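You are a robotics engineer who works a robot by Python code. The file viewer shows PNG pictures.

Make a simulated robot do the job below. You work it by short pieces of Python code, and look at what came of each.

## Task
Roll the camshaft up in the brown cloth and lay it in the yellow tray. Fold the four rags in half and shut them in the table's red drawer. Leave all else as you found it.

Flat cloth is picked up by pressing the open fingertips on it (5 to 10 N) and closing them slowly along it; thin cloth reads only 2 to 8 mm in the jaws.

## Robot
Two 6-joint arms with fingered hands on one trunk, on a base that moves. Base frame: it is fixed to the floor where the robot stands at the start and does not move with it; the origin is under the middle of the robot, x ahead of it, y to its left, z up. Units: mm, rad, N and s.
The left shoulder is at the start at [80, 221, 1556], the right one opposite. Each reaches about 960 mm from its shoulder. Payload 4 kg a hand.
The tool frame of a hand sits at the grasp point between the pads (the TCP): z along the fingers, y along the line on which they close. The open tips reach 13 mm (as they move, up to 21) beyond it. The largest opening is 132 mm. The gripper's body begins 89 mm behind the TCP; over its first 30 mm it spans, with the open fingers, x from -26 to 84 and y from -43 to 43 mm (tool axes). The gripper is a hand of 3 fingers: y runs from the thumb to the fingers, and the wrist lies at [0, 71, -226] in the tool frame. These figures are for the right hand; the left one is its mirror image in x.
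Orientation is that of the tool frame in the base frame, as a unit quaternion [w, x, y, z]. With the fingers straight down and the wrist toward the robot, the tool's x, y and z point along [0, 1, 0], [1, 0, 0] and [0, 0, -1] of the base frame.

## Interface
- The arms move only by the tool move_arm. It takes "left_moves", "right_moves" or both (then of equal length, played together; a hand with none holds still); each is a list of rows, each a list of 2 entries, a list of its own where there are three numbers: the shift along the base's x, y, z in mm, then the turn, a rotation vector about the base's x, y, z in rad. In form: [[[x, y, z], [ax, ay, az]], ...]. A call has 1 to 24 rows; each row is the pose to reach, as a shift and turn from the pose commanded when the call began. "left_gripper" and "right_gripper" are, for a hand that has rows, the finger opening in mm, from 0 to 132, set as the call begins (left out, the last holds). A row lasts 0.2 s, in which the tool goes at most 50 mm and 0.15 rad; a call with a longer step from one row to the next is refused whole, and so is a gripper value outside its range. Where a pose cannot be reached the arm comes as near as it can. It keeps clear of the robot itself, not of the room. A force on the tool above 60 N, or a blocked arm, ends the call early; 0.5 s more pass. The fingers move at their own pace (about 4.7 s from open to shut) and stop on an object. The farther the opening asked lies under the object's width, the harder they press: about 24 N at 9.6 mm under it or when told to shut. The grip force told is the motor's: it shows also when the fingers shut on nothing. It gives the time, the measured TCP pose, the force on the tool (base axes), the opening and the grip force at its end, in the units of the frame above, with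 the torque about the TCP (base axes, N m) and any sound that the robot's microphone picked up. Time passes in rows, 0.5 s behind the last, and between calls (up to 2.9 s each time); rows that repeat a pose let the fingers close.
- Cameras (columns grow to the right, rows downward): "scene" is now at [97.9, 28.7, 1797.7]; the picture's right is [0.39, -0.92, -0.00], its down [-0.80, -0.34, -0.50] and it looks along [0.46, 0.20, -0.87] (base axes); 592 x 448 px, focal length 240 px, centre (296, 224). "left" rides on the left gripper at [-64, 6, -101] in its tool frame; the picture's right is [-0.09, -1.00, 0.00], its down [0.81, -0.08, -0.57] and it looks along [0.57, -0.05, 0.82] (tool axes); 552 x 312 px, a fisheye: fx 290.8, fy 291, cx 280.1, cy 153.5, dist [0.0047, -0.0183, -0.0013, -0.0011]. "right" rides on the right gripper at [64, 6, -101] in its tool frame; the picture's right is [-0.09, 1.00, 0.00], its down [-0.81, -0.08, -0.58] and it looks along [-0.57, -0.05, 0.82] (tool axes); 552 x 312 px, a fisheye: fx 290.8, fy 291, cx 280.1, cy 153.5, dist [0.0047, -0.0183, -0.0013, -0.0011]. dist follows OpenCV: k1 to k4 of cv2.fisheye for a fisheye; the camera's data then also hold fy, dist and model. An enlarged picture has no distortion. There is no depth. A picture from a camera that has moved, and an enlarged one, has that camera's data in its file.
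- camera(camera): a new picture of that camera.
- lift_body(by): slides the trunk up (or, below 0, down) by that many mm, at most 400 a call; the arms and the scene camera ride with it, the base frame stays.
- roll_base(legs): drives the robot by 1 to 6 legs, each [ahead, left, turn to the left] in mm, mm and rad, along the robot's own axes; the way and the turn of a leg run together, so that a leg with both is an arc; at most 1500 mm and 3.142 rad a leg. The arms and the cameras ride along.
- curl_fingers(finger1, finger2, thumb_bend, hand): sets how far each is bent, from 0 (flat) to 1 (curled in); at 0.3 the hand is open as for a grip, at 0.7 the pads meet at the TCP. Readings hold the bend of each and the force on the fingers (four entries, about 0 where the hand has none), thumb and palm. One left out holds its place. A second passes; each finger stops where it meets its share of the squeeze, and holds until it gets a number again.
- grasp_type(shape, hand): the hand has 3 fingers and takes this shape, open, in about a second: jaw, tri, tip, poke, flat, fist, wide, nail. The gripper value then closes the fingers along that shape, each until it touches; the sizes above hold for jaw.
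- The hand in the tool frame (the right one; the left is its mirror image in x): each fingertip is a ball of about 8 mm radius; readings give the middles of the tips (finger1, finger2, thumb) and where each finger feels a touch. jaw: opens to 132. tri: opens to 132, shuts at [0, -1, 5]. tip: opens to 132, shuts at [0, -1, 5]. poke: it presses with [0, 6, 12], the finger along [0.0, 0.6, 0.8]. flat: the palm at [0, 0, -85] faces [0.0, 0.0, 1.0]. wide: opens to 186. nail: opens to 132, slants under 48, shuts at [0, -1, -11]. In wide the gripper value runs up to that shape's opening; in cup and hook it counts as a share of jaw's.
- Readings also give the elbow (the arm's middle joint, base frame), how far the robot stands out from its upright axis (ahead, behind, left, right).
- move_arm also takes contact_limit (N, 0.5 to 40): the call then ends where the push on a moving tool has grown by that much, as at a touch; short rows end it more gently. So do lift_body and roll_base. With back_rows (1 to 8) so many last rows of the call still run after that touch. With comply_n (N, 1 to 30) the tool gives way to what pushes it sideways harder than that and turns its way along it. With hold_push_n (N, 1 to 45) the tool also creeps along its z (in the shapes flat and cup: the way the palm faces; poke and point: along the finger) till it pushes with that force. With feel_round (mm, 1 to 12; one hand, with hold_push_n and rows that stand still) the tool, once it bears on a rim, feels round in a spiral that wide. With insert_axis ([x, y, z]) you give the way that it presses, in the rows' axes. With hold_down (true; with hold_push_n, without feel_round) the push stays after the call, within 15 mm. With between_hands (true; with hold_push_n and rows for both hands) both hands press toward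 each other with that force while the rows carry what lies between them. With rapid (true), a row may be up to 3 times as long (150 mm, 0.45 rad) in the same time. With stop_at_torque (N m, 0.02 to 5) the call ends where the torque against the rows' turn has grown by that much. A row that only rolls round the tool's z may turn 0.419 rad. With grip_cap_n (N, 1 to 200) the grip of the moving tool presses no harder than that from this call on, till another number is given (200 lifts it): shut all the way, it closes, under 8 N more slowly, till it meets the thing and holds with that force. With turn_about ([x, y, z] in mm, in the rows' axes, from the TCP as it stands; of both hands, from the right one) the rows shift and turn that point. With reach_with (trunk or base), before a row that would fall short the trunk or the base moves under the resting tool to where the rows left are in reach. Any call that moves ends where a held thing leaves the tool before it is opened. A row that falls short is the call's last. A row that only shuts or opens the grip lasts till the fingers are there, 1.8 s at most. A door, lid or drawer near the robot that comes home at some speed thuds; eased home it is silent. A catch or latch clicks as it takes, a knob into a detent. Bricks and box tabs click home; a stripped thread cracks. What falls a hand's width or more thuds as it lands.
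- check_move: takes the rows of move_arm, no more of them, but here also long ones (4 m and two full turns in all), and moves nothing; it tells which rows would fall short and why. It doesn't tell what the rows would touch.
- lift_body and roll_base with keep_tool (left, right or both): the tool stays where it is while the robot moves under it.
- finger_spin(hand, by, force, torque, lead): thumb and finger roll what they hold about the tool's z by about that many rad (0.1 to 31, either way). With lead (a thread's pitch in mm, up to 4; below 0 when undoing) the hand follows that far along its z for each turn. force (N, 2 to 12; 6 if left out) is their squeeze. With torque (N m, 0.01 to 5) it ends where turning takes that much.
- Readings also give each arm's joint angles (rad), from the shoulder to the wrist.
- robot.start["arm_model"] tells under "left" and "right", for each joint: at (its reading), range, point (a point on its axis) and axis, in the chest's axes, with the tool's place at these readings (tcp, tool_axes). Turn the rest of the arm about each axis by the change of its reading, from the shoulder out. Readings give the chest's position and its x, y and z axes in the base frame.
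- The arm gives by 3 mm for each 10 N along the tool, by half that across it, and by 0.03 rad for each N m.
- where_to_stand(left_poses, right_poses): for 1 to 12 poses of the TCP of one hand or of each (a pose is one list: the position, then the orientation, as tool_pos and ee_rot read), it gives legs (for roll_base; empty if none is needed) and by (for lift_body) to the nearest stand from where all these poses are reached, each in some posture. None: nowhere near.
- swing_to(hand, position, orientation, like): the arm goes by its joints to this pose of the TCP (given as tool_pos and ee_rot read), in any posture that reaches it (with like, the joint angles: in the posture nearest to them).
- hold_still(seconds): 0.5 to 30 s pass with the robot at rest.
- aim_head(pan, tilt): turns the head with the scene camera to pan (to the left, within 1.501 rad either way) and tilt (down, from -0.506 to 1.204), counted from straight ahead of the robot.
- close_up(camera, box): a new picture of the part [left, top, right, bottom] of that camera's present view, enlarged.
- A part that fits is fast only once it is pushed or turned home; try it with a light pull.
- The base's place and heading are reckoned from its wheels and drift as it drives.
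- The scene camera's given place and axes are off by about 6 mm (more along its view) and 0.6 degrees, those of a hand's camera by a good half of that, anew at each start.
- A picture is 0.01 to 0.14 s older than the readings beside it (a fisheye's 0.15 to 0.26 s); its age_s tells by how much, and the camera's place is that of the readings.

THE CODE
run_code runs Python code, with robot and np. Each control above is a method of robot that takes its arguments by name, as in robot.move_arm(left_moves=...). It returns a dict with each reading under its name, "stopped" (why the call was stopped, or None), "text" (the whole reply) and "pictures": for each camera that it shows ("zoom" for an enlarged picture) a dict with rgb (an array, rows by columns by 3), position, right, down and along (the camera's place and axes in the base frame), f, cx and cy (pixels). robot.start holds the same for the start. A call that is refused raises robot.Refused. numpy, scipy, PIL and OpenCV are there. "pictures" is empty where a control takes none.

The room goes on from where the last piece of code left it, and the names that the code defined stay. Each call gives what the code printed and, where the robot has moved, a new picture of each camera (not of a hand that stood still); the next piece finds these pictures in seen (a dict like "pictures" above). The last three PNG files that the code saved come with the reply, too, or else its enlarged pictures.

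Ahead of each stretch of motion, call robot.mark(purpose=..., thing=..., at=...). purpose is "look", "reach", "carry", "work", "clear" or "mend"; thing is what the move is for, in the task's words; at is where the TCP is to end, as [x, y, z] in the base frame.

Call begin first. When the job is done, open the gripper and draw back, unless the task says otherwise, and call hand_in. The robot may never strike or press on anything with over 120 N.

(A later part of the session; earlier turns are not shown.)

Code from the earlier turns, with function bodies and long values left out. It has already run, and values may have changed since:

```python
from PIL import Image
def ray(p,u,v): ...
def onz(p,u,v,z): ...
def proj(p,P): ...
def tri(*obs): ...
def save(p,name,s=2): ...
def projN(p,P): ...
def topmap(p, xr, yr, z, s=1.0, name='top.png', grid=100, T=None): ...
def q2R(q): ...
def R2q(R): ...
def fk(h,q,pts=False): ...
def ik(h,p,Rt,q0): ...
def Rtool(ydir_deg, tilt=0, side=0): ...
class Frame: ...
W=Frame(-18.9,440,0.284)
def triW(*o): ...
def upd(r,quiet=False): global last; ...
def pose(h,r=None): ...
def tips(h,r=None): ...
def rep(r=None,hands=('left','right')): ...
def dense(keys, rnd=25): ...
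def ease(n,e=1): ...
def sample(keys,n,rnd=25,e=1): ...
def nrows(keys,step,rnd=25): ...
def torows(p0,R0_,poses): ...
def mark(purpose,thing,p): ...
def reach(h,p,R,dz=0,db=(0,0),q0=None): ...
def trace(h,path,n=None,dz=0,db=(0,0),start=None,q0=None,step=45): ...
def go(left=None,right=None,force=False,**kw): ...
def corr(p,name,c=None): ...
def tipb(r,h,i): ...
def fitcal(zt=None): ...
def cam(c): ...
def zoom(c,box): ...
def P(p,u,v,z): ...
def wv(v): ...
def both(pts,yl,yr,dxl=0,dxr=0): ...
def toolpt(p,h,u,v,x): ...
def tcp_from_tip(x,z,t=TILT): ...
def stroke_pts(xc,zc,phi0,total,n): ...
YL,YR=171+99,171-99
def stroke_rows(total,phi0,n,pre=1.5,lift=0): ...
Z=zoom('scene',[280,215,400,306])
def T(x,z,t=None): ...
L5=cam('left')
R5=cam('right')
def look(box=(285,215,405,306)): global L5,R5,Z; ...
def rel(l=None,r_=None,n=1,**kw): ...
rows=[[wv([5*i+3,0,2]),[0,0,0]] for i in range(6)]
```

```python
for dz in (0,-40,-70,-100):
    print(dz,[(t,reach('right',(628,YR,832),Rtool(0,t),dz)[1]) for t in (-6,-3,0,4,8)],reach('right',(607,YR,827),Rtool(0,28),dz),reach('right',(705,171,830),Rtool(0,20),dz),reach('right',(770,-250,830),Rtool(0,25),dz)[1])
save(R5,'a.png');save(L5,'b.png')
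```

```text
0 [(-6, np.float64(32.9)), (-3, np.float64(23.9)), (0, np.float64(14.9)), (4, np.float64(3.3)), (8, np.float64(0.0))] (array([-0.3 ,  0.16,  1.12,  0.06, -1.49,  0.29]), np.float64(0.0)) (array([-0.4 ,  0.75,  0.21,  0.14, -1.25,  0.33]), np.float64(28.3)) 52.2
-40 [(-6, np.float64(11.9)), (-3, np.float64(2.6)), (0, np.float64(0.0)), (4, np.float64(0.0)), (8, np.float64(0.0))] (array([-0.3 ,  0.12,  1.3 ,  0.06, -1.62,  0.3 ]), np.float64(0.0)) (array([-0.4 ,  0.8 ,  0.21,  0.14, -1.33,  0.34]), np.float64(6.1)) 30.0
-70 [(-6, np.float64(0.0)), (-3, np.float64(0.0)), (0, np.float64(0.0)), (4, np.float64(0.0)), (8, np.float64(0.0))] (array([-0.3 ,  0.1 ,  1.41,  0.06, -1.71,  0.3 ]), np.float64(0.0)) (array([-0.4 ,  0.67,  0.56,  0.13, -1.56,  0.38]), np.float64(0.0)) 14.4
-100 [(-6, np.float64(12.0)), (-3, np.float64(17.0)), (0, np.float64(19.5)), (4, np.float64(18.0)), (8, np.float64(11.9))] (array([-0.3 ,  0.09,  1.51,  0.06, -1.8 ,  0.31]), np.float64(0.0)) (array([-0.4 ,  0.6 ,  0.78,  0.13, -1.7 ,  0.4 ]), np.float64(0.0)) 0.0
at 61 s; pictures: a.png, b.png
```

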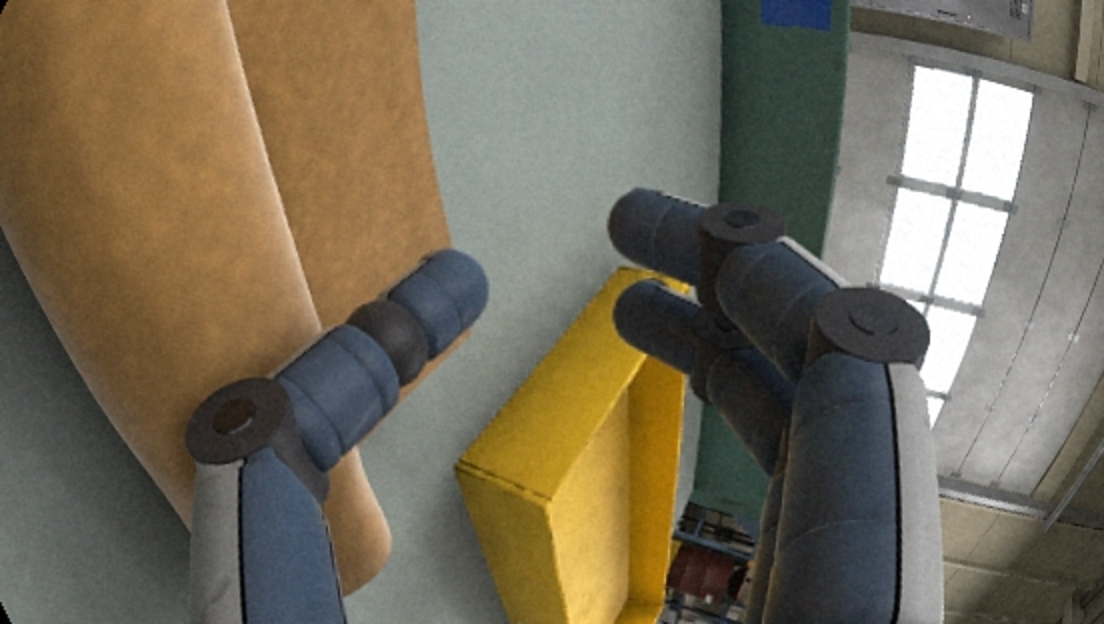

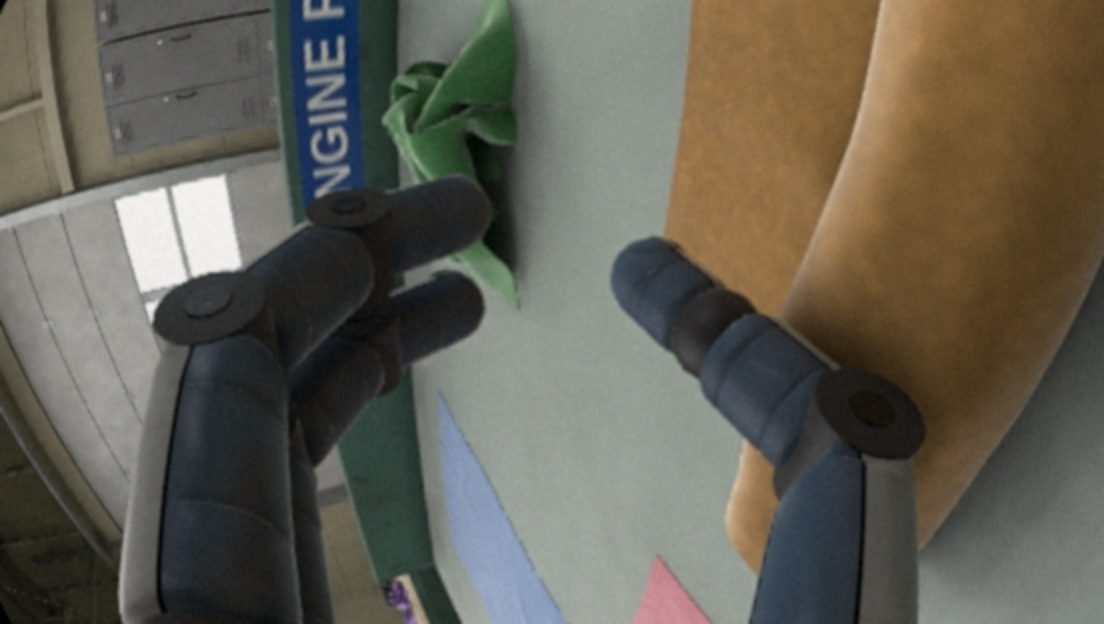

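```python
def TW(x,z,t,w):
    p=np.array([x,0,z])-Rtool(0,t)@np.array([0,-(w/2+8.7),3.8]);return (p[0],p[2],t)
a=TW(569,874.5,28,58)
mark('reach','brown cloth',(a[0],YR,a[1]-62))
r=go(**both([(655,884,56),a],YL,YR),lg=58,rg=58,step=34,rnd=12)
r=upd(robot.lift_body(by=-62,contact_limit=6))
print(tips('left'),tips('right'));look()
```

```text
t 63.2 stopped None chest z 1556.0
  left [600.  270.5 895.4] z [ 0.47 -0.   -0.88] y [0.88 0.   0.47] F [0.4 0.4 0. ] w 58.3 gf 0.0 ff [0.1, 0.1, 0.0, 0.1, 0.1, 0.0]
  right [600.3  72.6 895.8] z [ 0.48  0.   -0.88] y [0.88 0.   0.48] F [ 1.3  1.  -1.2] w 57.2 gf 0.1 ff [0.0, 0.0, 0.1, 0.1, 0.1, 0.1]
  > left joints allow a turn about the tool's z of: [3.316, -2.443]
  > right joints allow a turn about the tool's z of: [2.443, -3.316]
t 67.8 stopped None chest z 1495.9
  left [599.8 270.4 833.6] z [ 0.47 -0.   -0.88] y [0.88 0.   0.47] F [-0.4  0.1  0.3] w 58.3 gf 0.0 ff [0.0, 0.1, 0.1, 0.0, 0.0, 0.0]
  right [600.4  72.2 834. ] z [ 0.48  0.   -0.88] y [0.88 0.   0.48] F [ 0.8  2.  -0.6] w 57.2 gf 0.1 ff [0.0, 0.0, 0.1, 0.0, 0.0, 0.0]
[[633.985 258.234 846.289]
 [634.89  282.137 846.825]
 [568.422 270.684 811.908]] [[633.656  84.276 846.187]
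 [634.315  59.777 845.968]
 [569.067  72.256 812.65 ]]
at 68 s; pictures: scene, right, left, a.png, b.png, c.png
```

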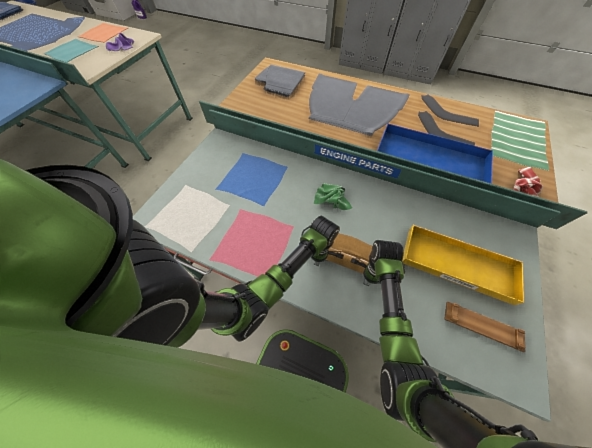

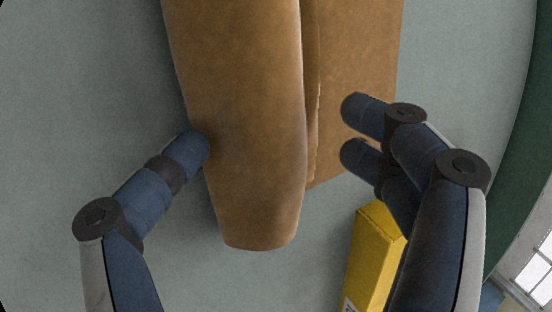

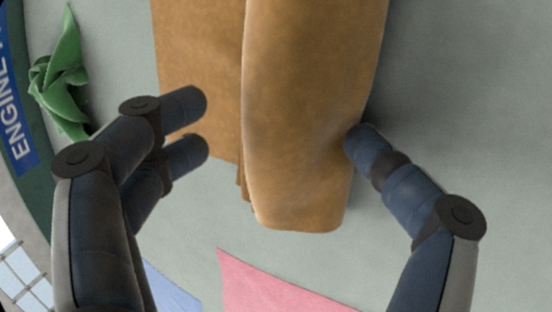

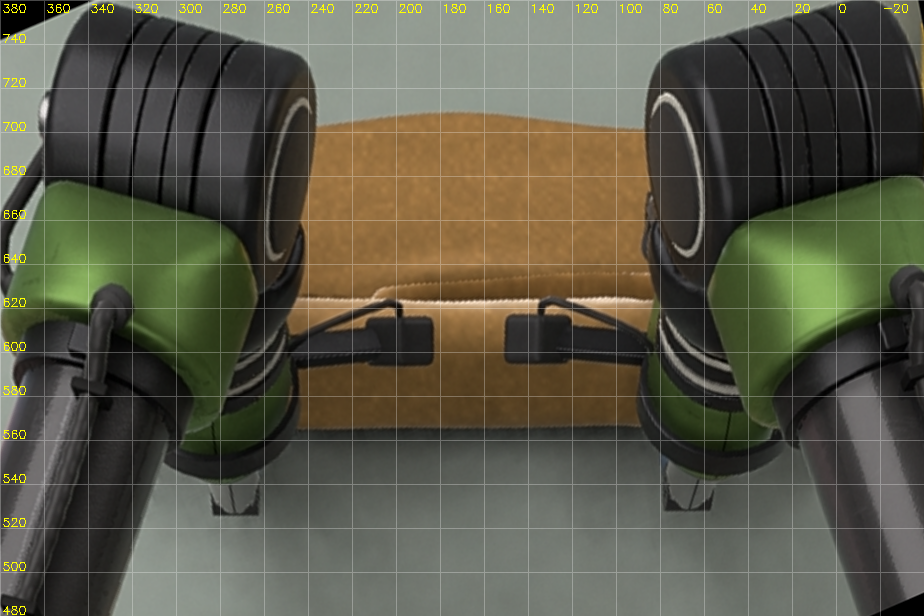

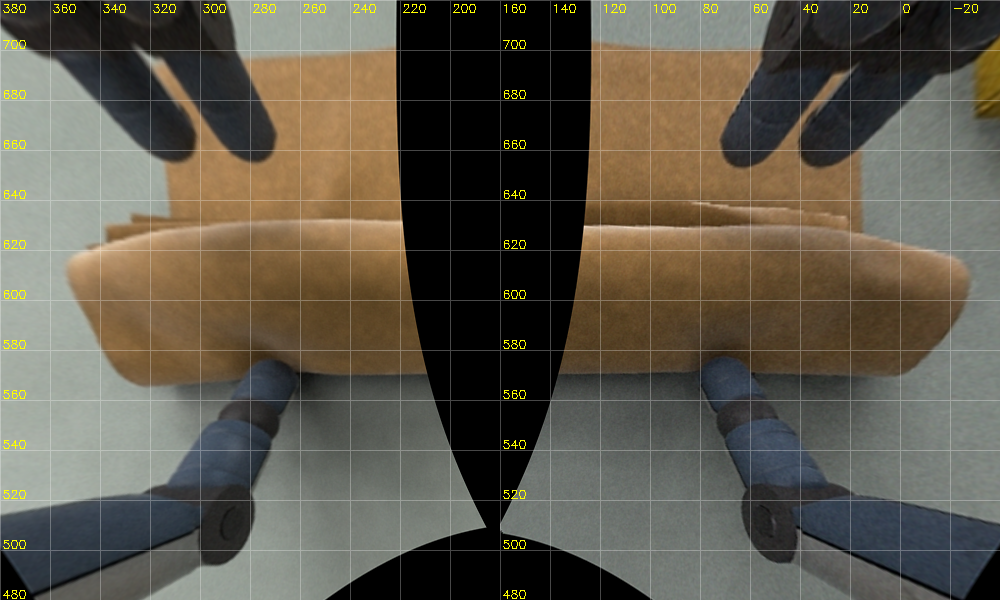

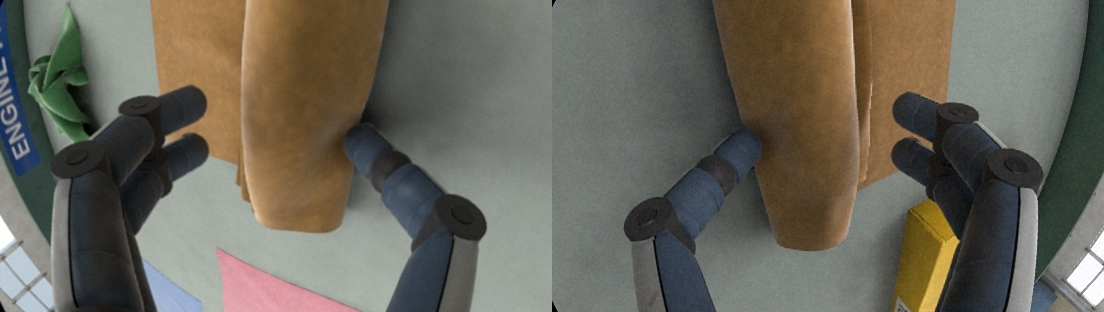

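```python
mark('work','brown cloth',(622,YR,829))
a=TW(579,813,28,58)
r=go(**both([a],YL,YR),n=2,e=0)
a=TW(579.5,812,28,39)
r=go(**both([a],YL,YR),n=4,hold=3,e=0,lg=20,rg=20)
print(tips('left'),tips('right'));look()
```

```text
t 68.8 stopped None chest z 1495.9
  left [609.9 269.8 833.5] z [ 0.46  0.   -0.89] y [0.89 0.   0.46] F [-1.1  0.   0.3] w 58.5 gf 0.0 ff [0.0, 0.0, 0.0, 0.0, 0.0, 0.1]
  right [610.3  71.9 833.8] z [ 0.47  0.   -0.88] y [0.88 0.   0.47] F [-0.5  2.  -1.2] w 57.2 gf 0.1 ff [0.0, 0.0, 0.0, 0.0, 0.0, 0.0]
  > left joints allow a turn about the tool's z of: [3.316, -2.443]
  > right joints allow a turn about the tool's z of: [2.443, -3.316]
t 70.8 stopped None chest z 1496.4
  left [602.8 268.8 838.7] z [ 0.48  0.   -0.87] y [0.87 0.   0.48] F [-1.2  1.1 20.8] w 23.1 gf 11.7 ff [0.1, 0.1, 0.1, 0.0, 1.9, 0.1]
  right [602.1  73.1 836.5] z [ 0.48  0.   -0.88] y [ 0.88 -0.01  0.48] F [-2.   1.8 14.4] w 26.2 gf 5.2 ff [0.5, 0.4, 0.1, 0.1, 0.2, 0.0]
  > left joints allow a turn about the tool's z of: [3.316, -2.443]
  > right joints allow a turn about the tool's z of: [2.443, -3.316]
[[618.442 256.806 844.062]
 [619.371 280.507 843.329]
 [595.692 268.863 837.42 ]] [[622.437  84.422 843.815]
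 [623.533  60.626 842.172]
 [590.85   73.284 830.619]]
at 71 s; pictures: scene, right, left, a.png, b.png, c.png
```

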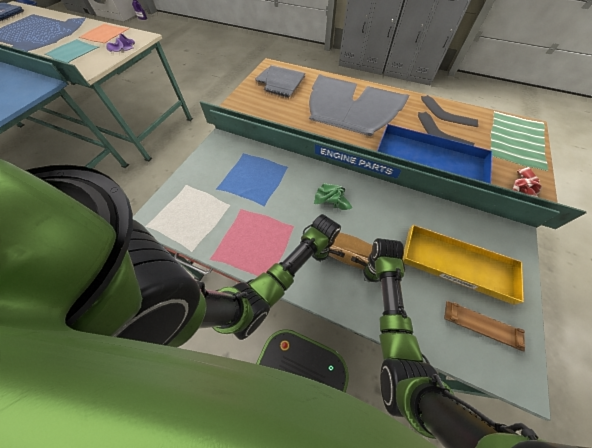

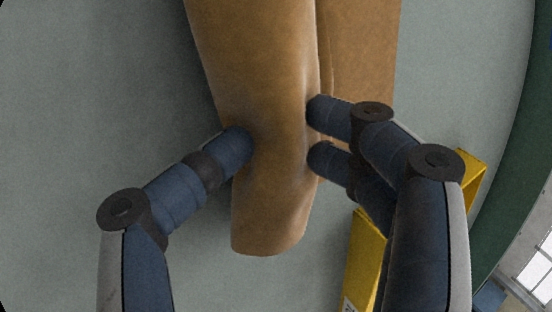

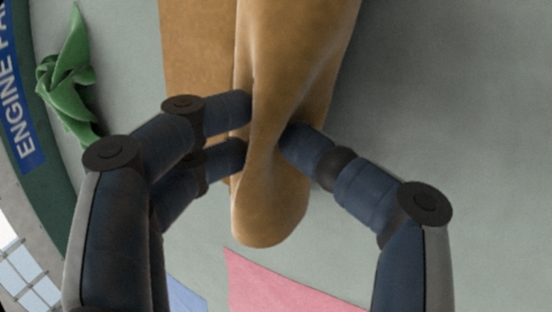

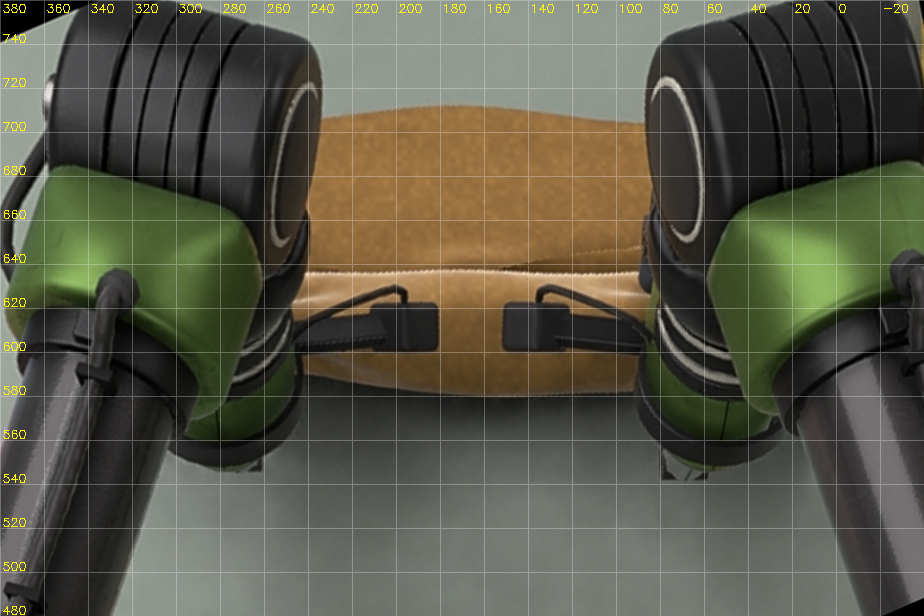

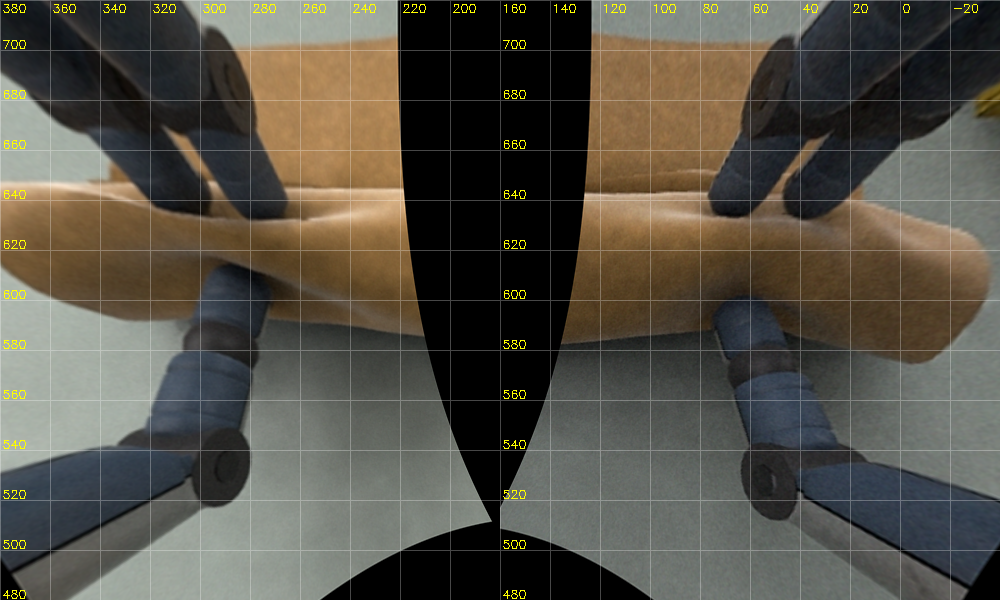

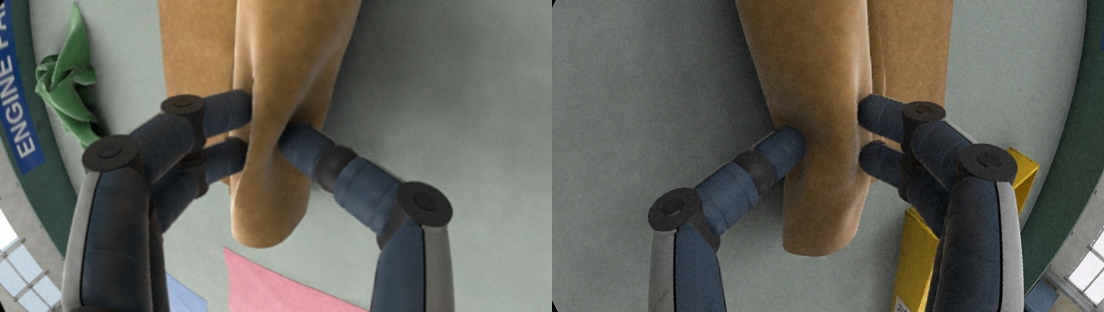

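```python
for x in (620,590,560,530,500,470):
    print(x,[(t,float(reach('right',(x,YR,828),Rtool(0,t))[1])) for t in (14,8,0,-8,-14,-20,-26)])
```

```text
620 [(14, 0.0), (8, 0.0), (0, 0.0), (-8, 8.9), (-14, 27.8), (-20, 46.9), (-26, 66.0)]
590 [(14, 0.0), (8, 0.0), (0, 0.1), (-8, 0.0), (-14, 9.8), (-20, 28.9), (-26, 48.1)]
560 [(14, 0.0), (8, 0.0), (0, 12.9), (-8, 15.0), (-14, 4.5), (-20, 11.2), (-26, 30.6)]
530 [(14, 0.0), (8, 1.3), (0, 22.5), (-8, 30.7), (-14, 21.8), (-20, 5.7), (-26, 13.6)]
500 [(14, 0.0), (8, 4.6), (0, 28.8), (-8, 44.1), (-14, 38.4), (-20, 22.5), (-26, 1.3)]
470 [(14, 0.0), (8, 5.7), (0, 32.0), (-8, 53.1), (-14, 54.1), (-20, 38.7), (-26, 17.5)]
at 71 s; pictures: none, as the robot has not moved
```

```python
CMD={}
_go2=go
def go(left=None,right=None,cmd=False,**kw):
    if cmd: kw['start']={h:CMD[h] for h,k in (('left',left),('right',right)) if k is not None}
    st=kw.get('start') or {}
    R0s={h:(st.get(h) or pose(h))[1] for h in ('left','right')}
    r=_go2(left,right,**kw)
    if not kw.get('check'):
        for h,k in (('left',left),('right',right)):
            if k is not None:
                CMD[h]=pose(h) if (r['stopped'] or 'hold_push_n' in kw) else (np.array(k[-1][0],float),R0s[h] if k[-1][1] is None else k[-1][1])
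    return r
a=TW(579.5,812,28,39)
CMD['left']=(np.array([a[0],YL,a[1]]),Rtool(0,28));CMD['right']=(np.array([a[0],YR,a[1]]),Rtool(0,28))
mark('mend','brown cloth',(610,YR,826))
r=go(**both([(606,839,28)],YL,YR),cmd=True,n=2,hold=3,e=0,lg=54,rg=54)
r=go(**both([(610.5,831.5,27)],YL,YR),cmd=True,n=2,e=0)
print(tips('left'),tips('right'));look()
```

```text
t 72.8 stopped None chest z 1495.9
  left [606.5 269.9 839.6] z [ 0.47  0.   -0.88] y [0.88 0.   0.47] F [0.1 0.8 0.3] w 54.8 gf 0.0 ff [0.1, 0.0, 0.0, 0.1, 0.1, 0.0]
  right [607.   72.3 839. ] z [ 0.47 -0.   -0.88] y [ 0.88 -0.01  0.47] F [-0.1  1.4 -1.8] w 54.6 gf 0.1 ff [0.0, 0.0, 0.1, 0.0, 0.0, 0.0]
  > left joints allow a turn about the tool's z of: [3.316, -2.443]
  > right joints allow a turn about the tool's z of: [2.443, -3.316]
t 73.8 stopped None chest z 1495.9
  left [610.6 270.  832.2] z [ 0.46 -0.   -0.89] y [0.89 0.   0.46] F [0.1 0.3 0.3] w 54.8 gf 0.1 ff [0.1, 0.0, 0.0, 0.0, 0.0, 0.0]
  right [611.   72.4 832.1] z [ 0.46 -0.01 -0.89] y [ 0.89 -0.    0.46] F [ 0.3  1.8 -1. ] w 54.6 gf 0.0 ff [0.0, 0.0, 0.0, 0.1, 0.0, 0.0]
  > left joints allow a turn about the tool's z of: [3.316, -2.443]
  > right joints allow a turn about the tool's z of: [2.443, -3.316]
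[[643.949 258.503 844.034]
 [643.289 282.2   843.231]
 [580.794 270.338 812.611]] [[644.051  83.696 843.237]
 [644.685  60.397 844.291]
 [580.661  72.969 811.856]]
at 74 s; pictures: scene, right, left, a.png, b.png, c.png
```

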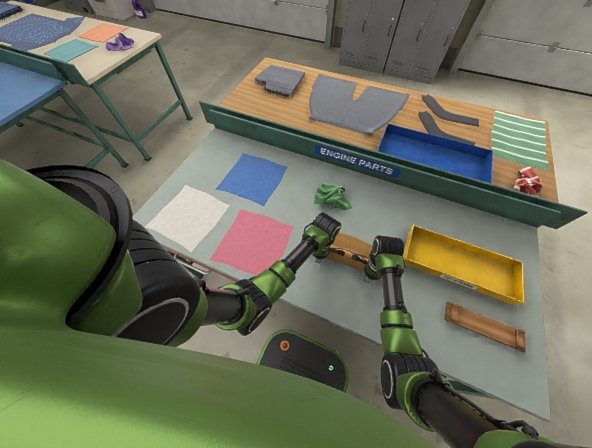

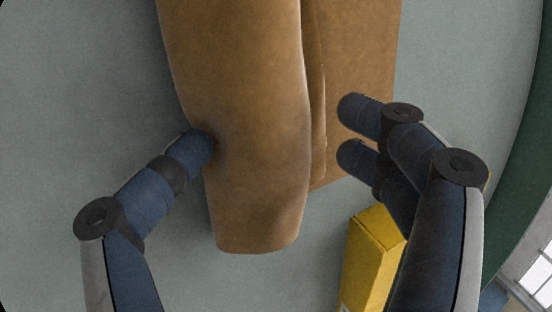

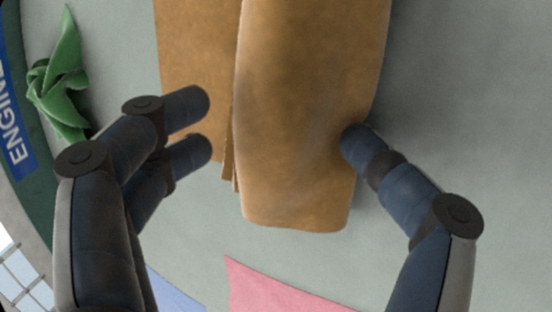

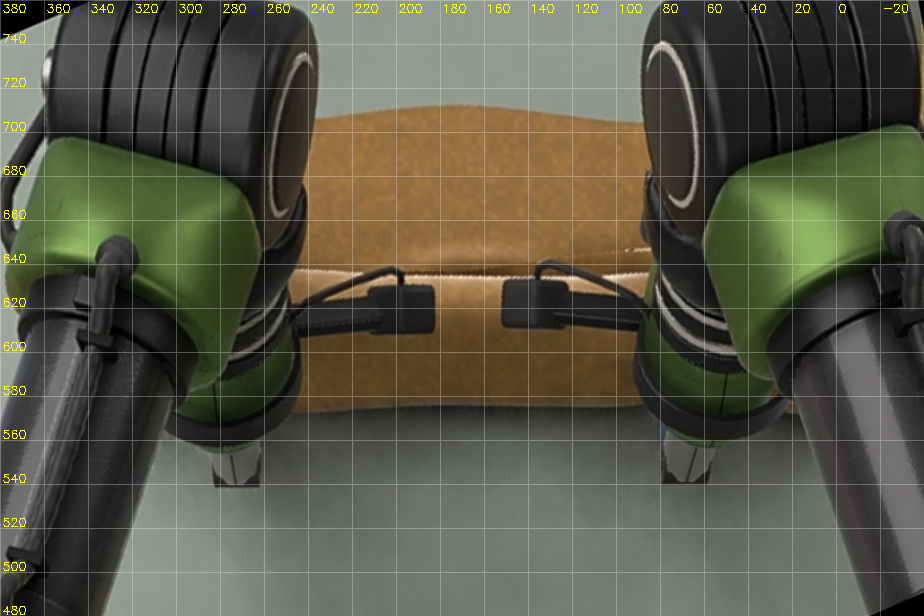

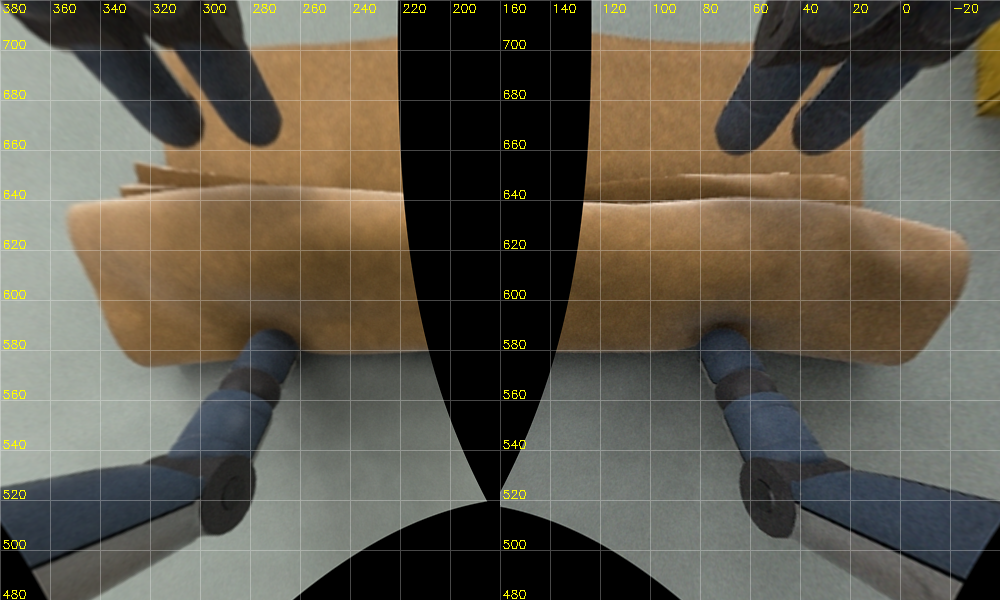

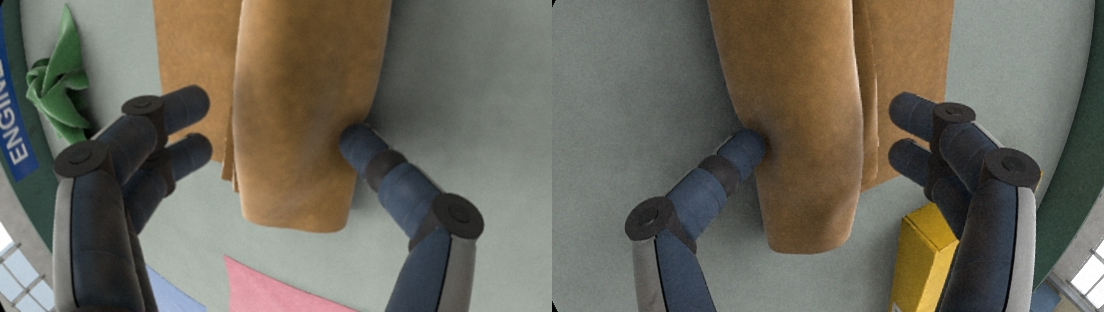

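```python
mark('work','brown cloth',(612,YR,825))
r=go(**both([(611.8,825,22)],YL,YR),cmd=True,n=3,hold=4,e=0,lg=20,rg=20)
print(tips('left'),tips('right'));look()
```

```text
t 75.8 stopped None chest z 1496.0
  left [611.7 269.1 830. ] z [ 0.38  0.   -0.92] y [0.92 0.   0.38] F [-2.1  0.4 11.6] w 33.0 gf 18.9 ff [0.9, 0.4, 0.0, 0.0, 0.9, 0.0]
  right [612.4  72.1 828.9] z [ 0.38 -0.   -0.93] y [ 0.93 -0.01  0.38] F [-0.2  0.6  5.8] w 33.2 gf 5.8 ff [0.0, 0.1, 0.0, 0.0, 0.9, 0.0]
  > left joints allow a turn about the tool's z of: [3.316, -2.443]
  > right joints allow a turn about the tool's z of: [2.443, -3.316]
[[636.968 257.208 834.615]
 [637.123 281.208 835.224]
 [591.975 268.96  819.345]] [[639.144  83.816 833.484]
 [637.202  59.928 833.138]
 [591.657  72.    817.608]]
at 76 s; pictures: scene, right, left, a.png, b.png, c.png
```

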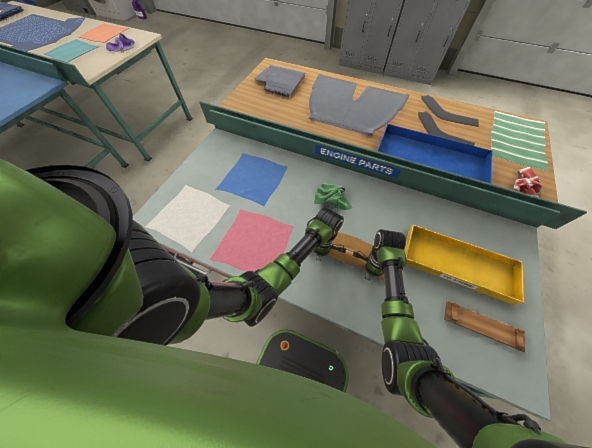

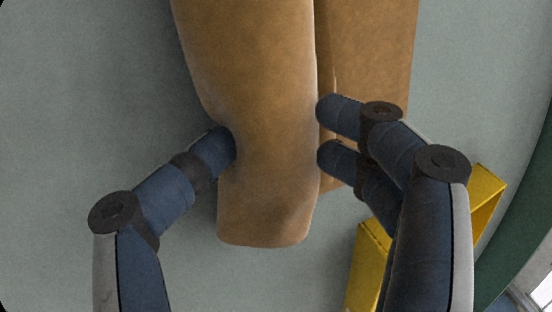

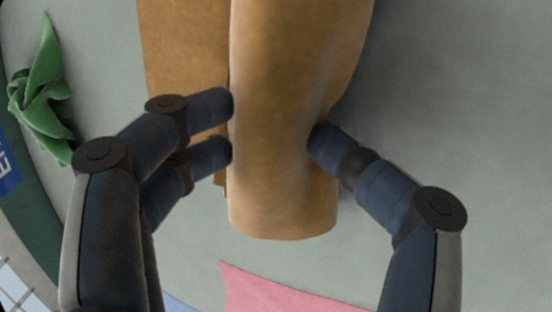

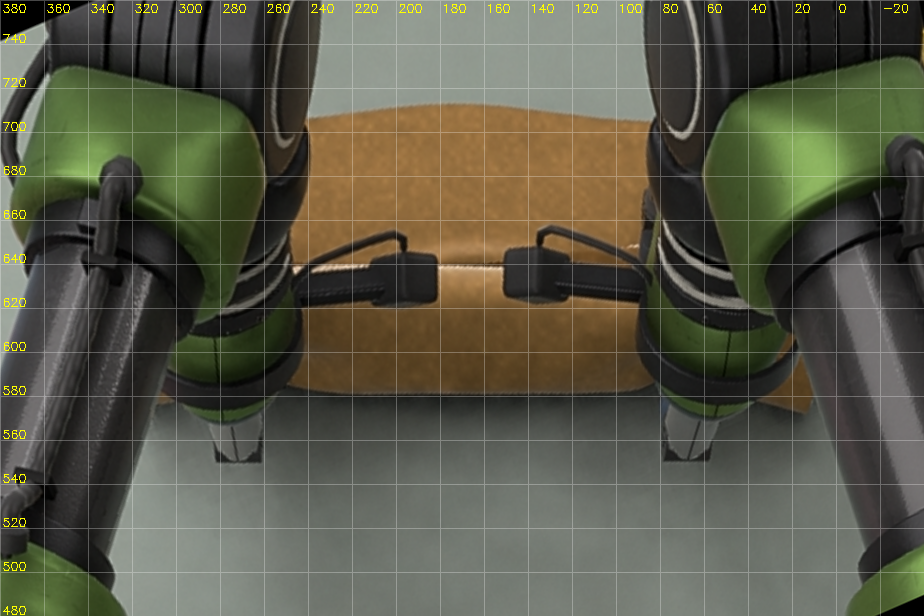

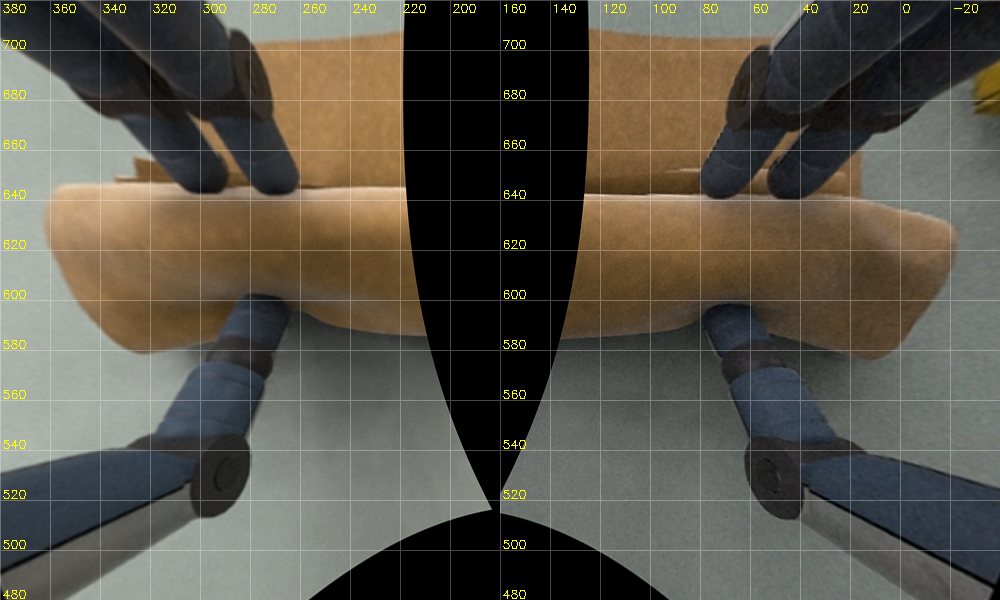

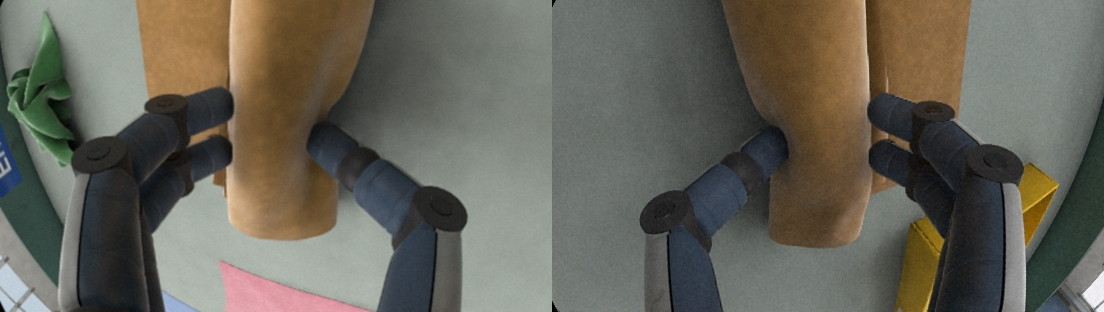

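```python
r=go(**both([(615,824.5,11),(619,821,-1)],YL,YR),cmd=True,n=6,hold=2,e=0,lg=31,rg=31)
print(tips('left'),tips('right'));look()
```

```text
t 78.5 stopped None chest z 1496.0
  left [620.1 269.4 824.3] z [-0.01 -0.   -1.  ] y [ 1.   -0.   -0.01] F [-0.8  0.4  8.4] w 34.5 gf 8.6 ff [0.7, 0.4, 0.0, 0.0, 0.2, 0.0]
  right [619.6  72.3 823.3] z [-0.02 -0.   -1.  ] y [ 1.   -0.01 -0.02] F [-0.5  0.3  5.7] w 34.5 gf 9.2 ff [0.0, 0.3, 0.1, 0.1, 0.8, 0.0]
  > left joints allow a turn about the tool's z of: [3.316, -2.793]
  > right joints allow a turn about the tool's z of: [2.793, -3.316]
[[645.169 257.521 818.623]
 [645.579 281.521 819.09 ]
 [594.187 268.633 820.302]] [[643.858  84.693 816.833]
 [643.985  60.093 817.407]
 [593.702  72.97  819.153]]
at 79 s; pictures: scene, right, left, a.png, b.png, c.png
```

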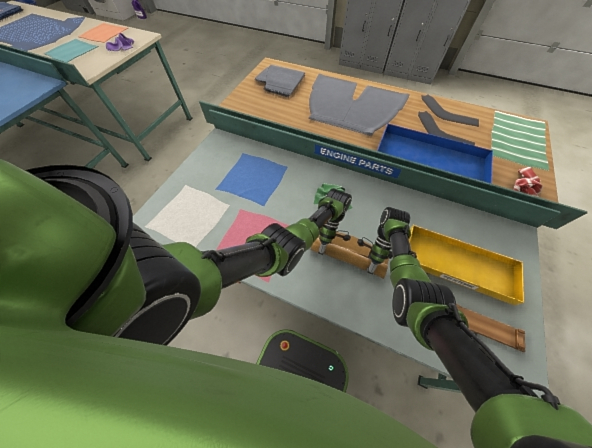

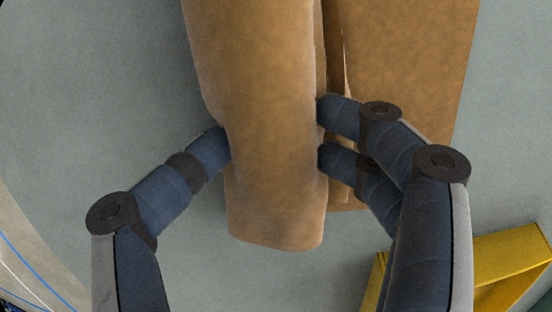

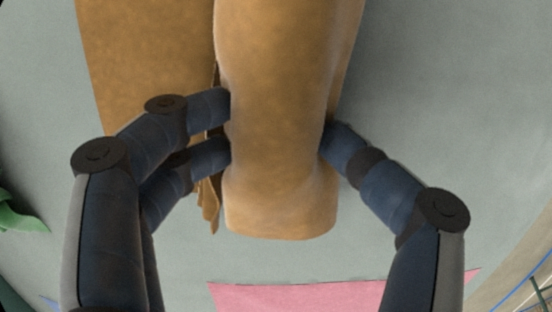

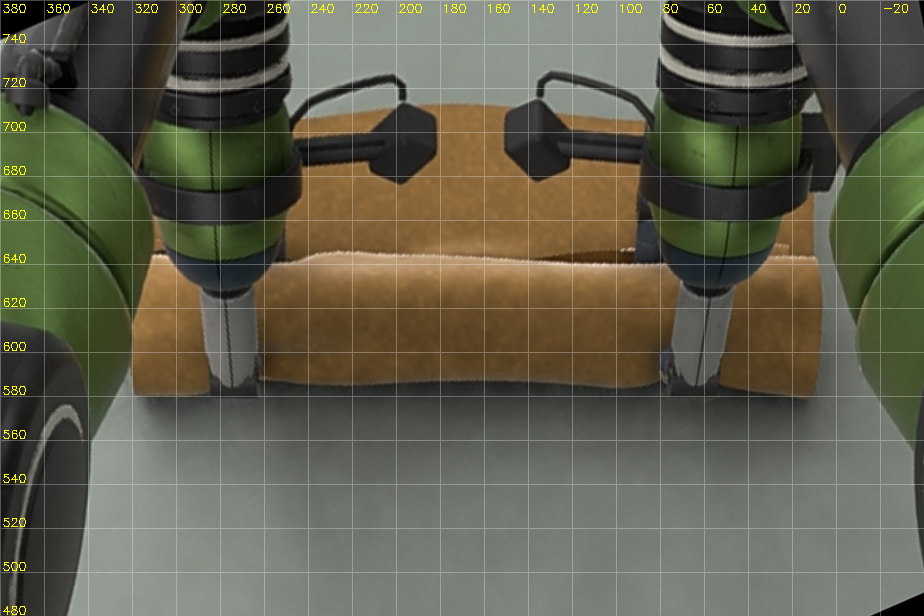

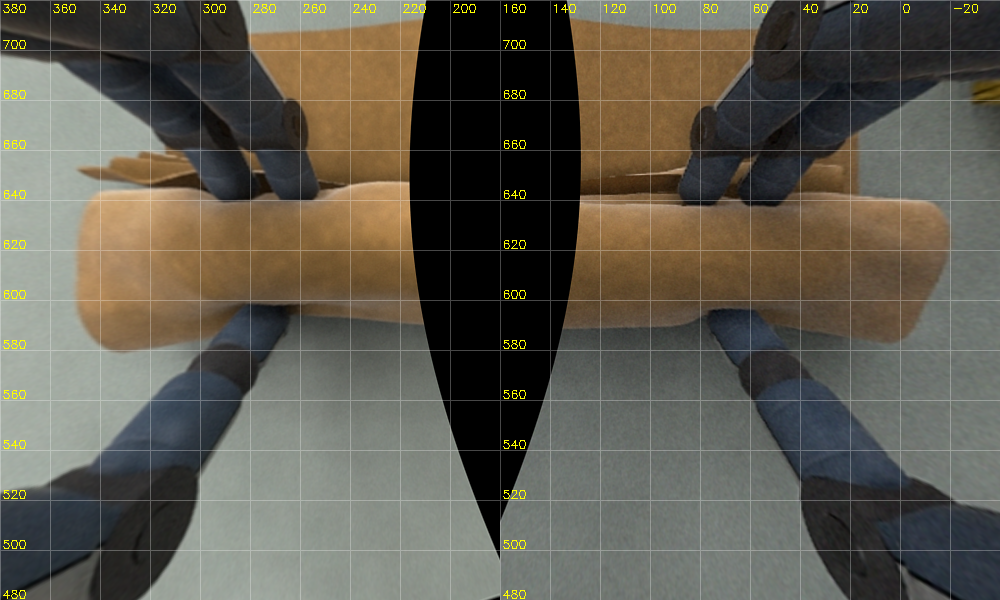

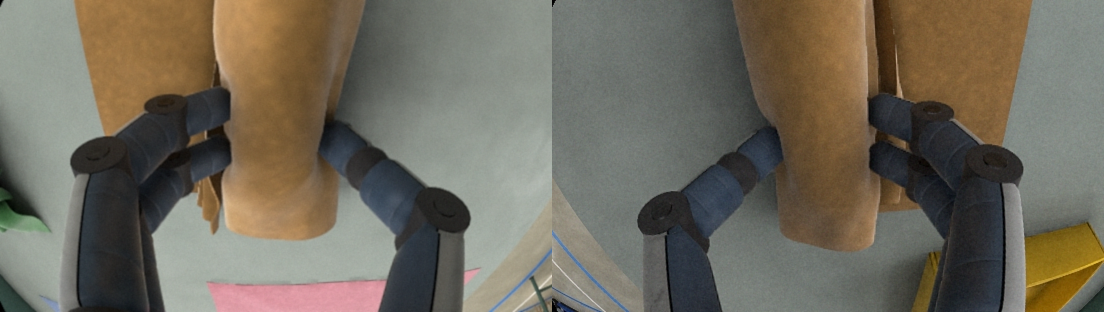

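```python
r=go(**both([(619,821,-1)],YL,YR),cmd=True,n=1,hold=1,lg=18,rg=18)
r=go(**both([(621,832,-1),(640,833,0)],YL,YR),cmd=True,n=6,rnd=6,e=0)
print(tips('left'),tips('right'));look()
```

```text
t 79.6 stopped None chest z 1495.9
  left [620.1 269.2 824. ] z [-0.01 -0.   -1.  ] y [ 1.   -0.   -0.01] F [-1.8 -0.3  7.7] w 34.3 gf 23.6 ff [1.2, 0.9, 0.1, 0.0, 1.3, 0.0]
  right [618.8  72.2 822. ] z [-0.02 -0.   -1.  ] y [ 1.   -0.01 -0.02] F [-0.5  0.3  2.5] w 35.0 gf 23.9 ff [0.2, 0.7, 0.0, 0.1, 3.1, 0.0]
  > left joints allow a turn about the tool's z of: [3.316, -2.793]
  > right joints allow a turn about the tool's z of: [2.793, -3.316]
t 82.1 stopped None chest z 1496.1
  left [640.7 268.8 842.1] z [-0. -0. -1.] y [ 1. -0. -0.] F [-5.3  0.2 22.8] w 23.1 gf 15.8 ff [0.0, 0.1, 0.0, 0.0, 0.2, 0.0]
  right [640.5  72.7 840.3] z [-0. -0. -1.] y [ 1. -0. -0.] F [-4.5 -0.4 15.3] w 22.4 gf 8.7 ff [0.1, 0.0, 0.1, 0.0, 0.9, 0.1]
  > left joints allow a turn about the tool's z of: [3.316, -2.793]
  > right joints allow a turn about the tool's z of: [2.793, -3.316]
[[652.764 256.541 838.929]
 [654.269 281.141 838.96 ]
 [626.267 268.555 842.206]] [[656.587  84.558 836.36 ]
 [657.177  60.555 836.388]
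 [624.435  72.708 838.126]]
at 83 s; pictures: scene, right, left, a.png, b.png, c.png
```

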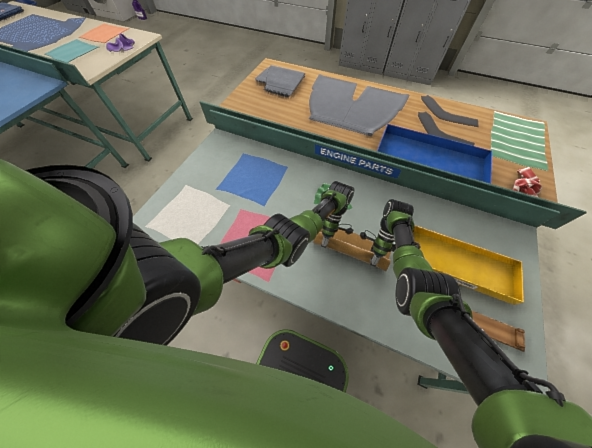

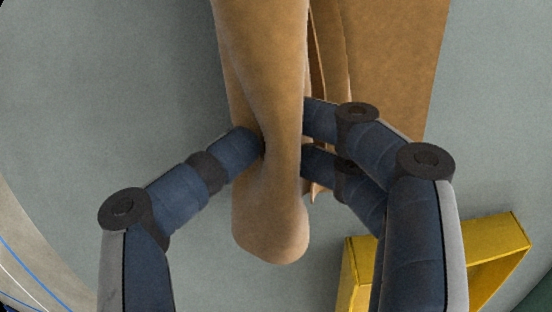

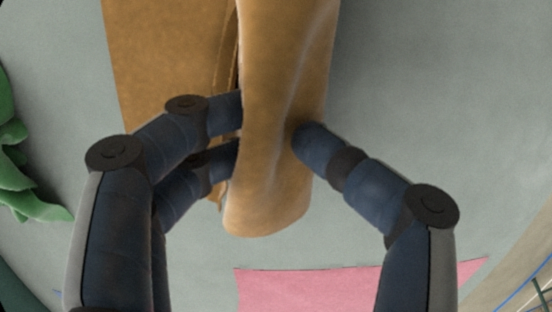

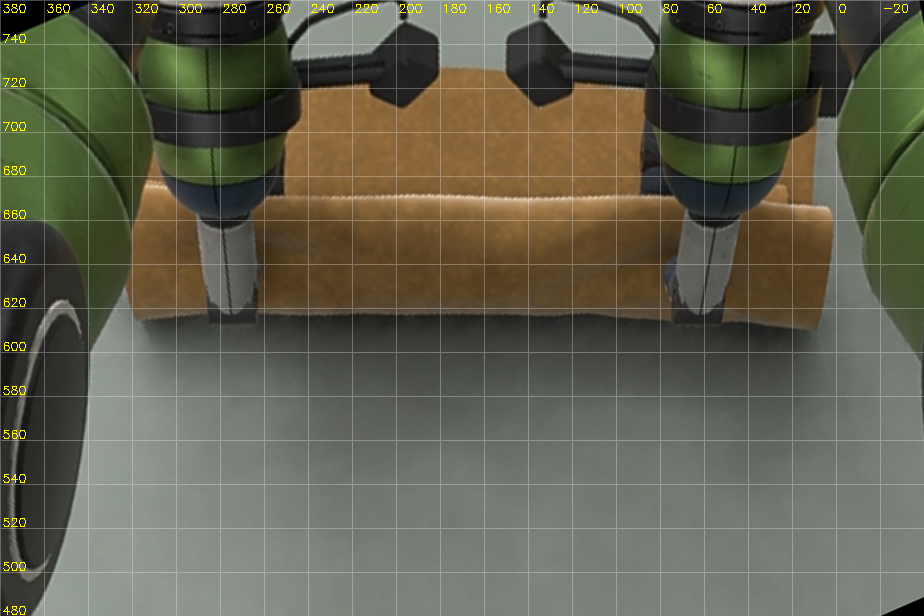

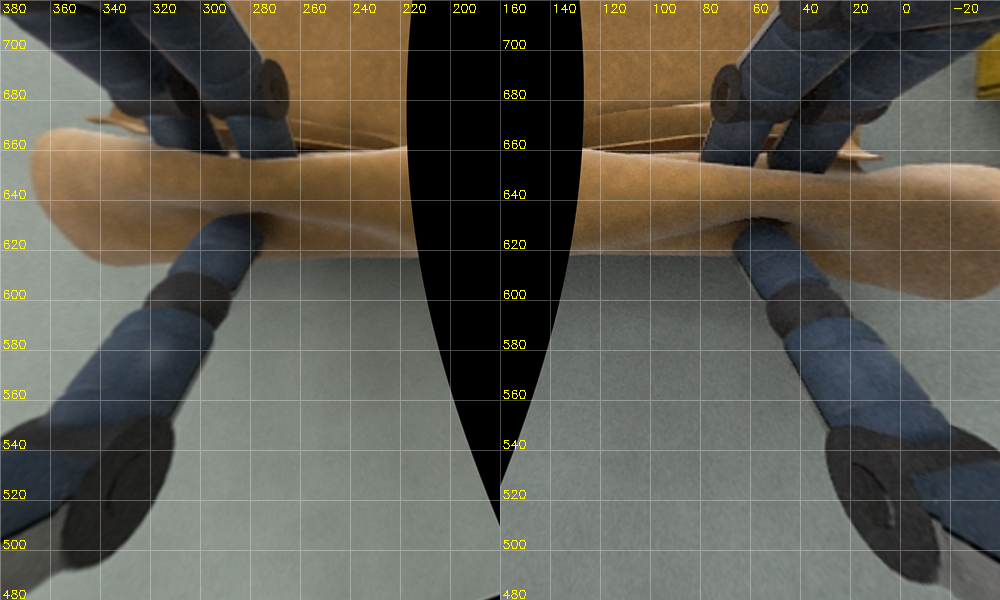

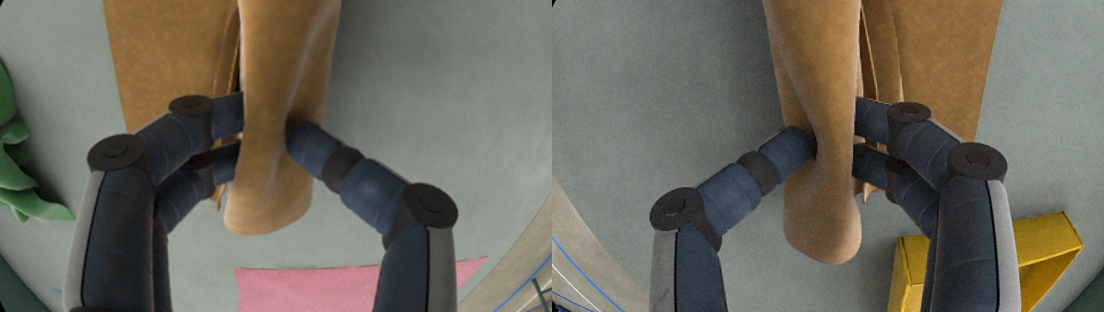

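```python
mark('work','brown cloth',(522,YR,835))
pts=[(590,835,2),(555,835,7),(522,835,12)]
r=go(**both(pts,YL,YR),cmd=True,step=14,rnd=10)
print(tips('left'),tips('right'))
def look(box=(280,225,410,323),xr=(420,720)):
    global Z,L5,R5
    Z=zoom('scene',list(box));L5=cam('left');R5=cam('right')
    a=topmap(Z,xr,(-40,380),812,2.2,'a.png',T=W.b,grid=20)
    topmap(L5,xr,(180,380),805,2.5,'b.png',T=W.b,grid=20);topmap(R5,xr,(-40,160),805,2.5,'c.png',T=W.b,grid=20)
    b=np.concatenate([np.array(Image.open('b.png')),np.array(Image.open('c.png'))],1);Image.fromarray(b).save('b.png')
    import os;os.remove('c.png')
look()
```

```text
Traceback (most recent call last):
  File "code50", line 4, in <module>
    r=go(**both(pts,YL,YR),cmd=True,step=14,rnd=10)
  File "code46", line 8, in go
    r=_go2(left,right,**kw)
  File "code14", line 8, in go
    raise RuntimeError('CHECK: '+c['text'])
RuntimeError: CHECK: left hand would fall short: row 4, 5, 6, 7, 8, 9 (row 4: joint 5 at its end (1 is at the shoulder); short by 15.0 mm and 0.017 rad; another posture of the arm reaches the last pose; with reach_with the robot looks for a place from which the rows are in reach)
right hand would fall short: row 4, 5, 6, 7, 8, 9 (row 4: joint 5 at its end (1 is at the shoulder); short by 15.0 mm and 0.017 rad; another posture of the arm reaches the last pose; with reach_with the robot looks for a place from which the rows are in reach)
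left fingertips at the last pose, as now bent (base frame): [[425.0, 838.0, 835.0], [419.0, 862.0, 835.0], [393.0, 841.0, 831.0]]
right fingertips at the last pose, as now bent (base frame): [[474.0, 672.0, 834.0], [479.0, 649.0, 834.0], [449.0, 652.0, 830.0]]
at 83 s; pictures: scene
```

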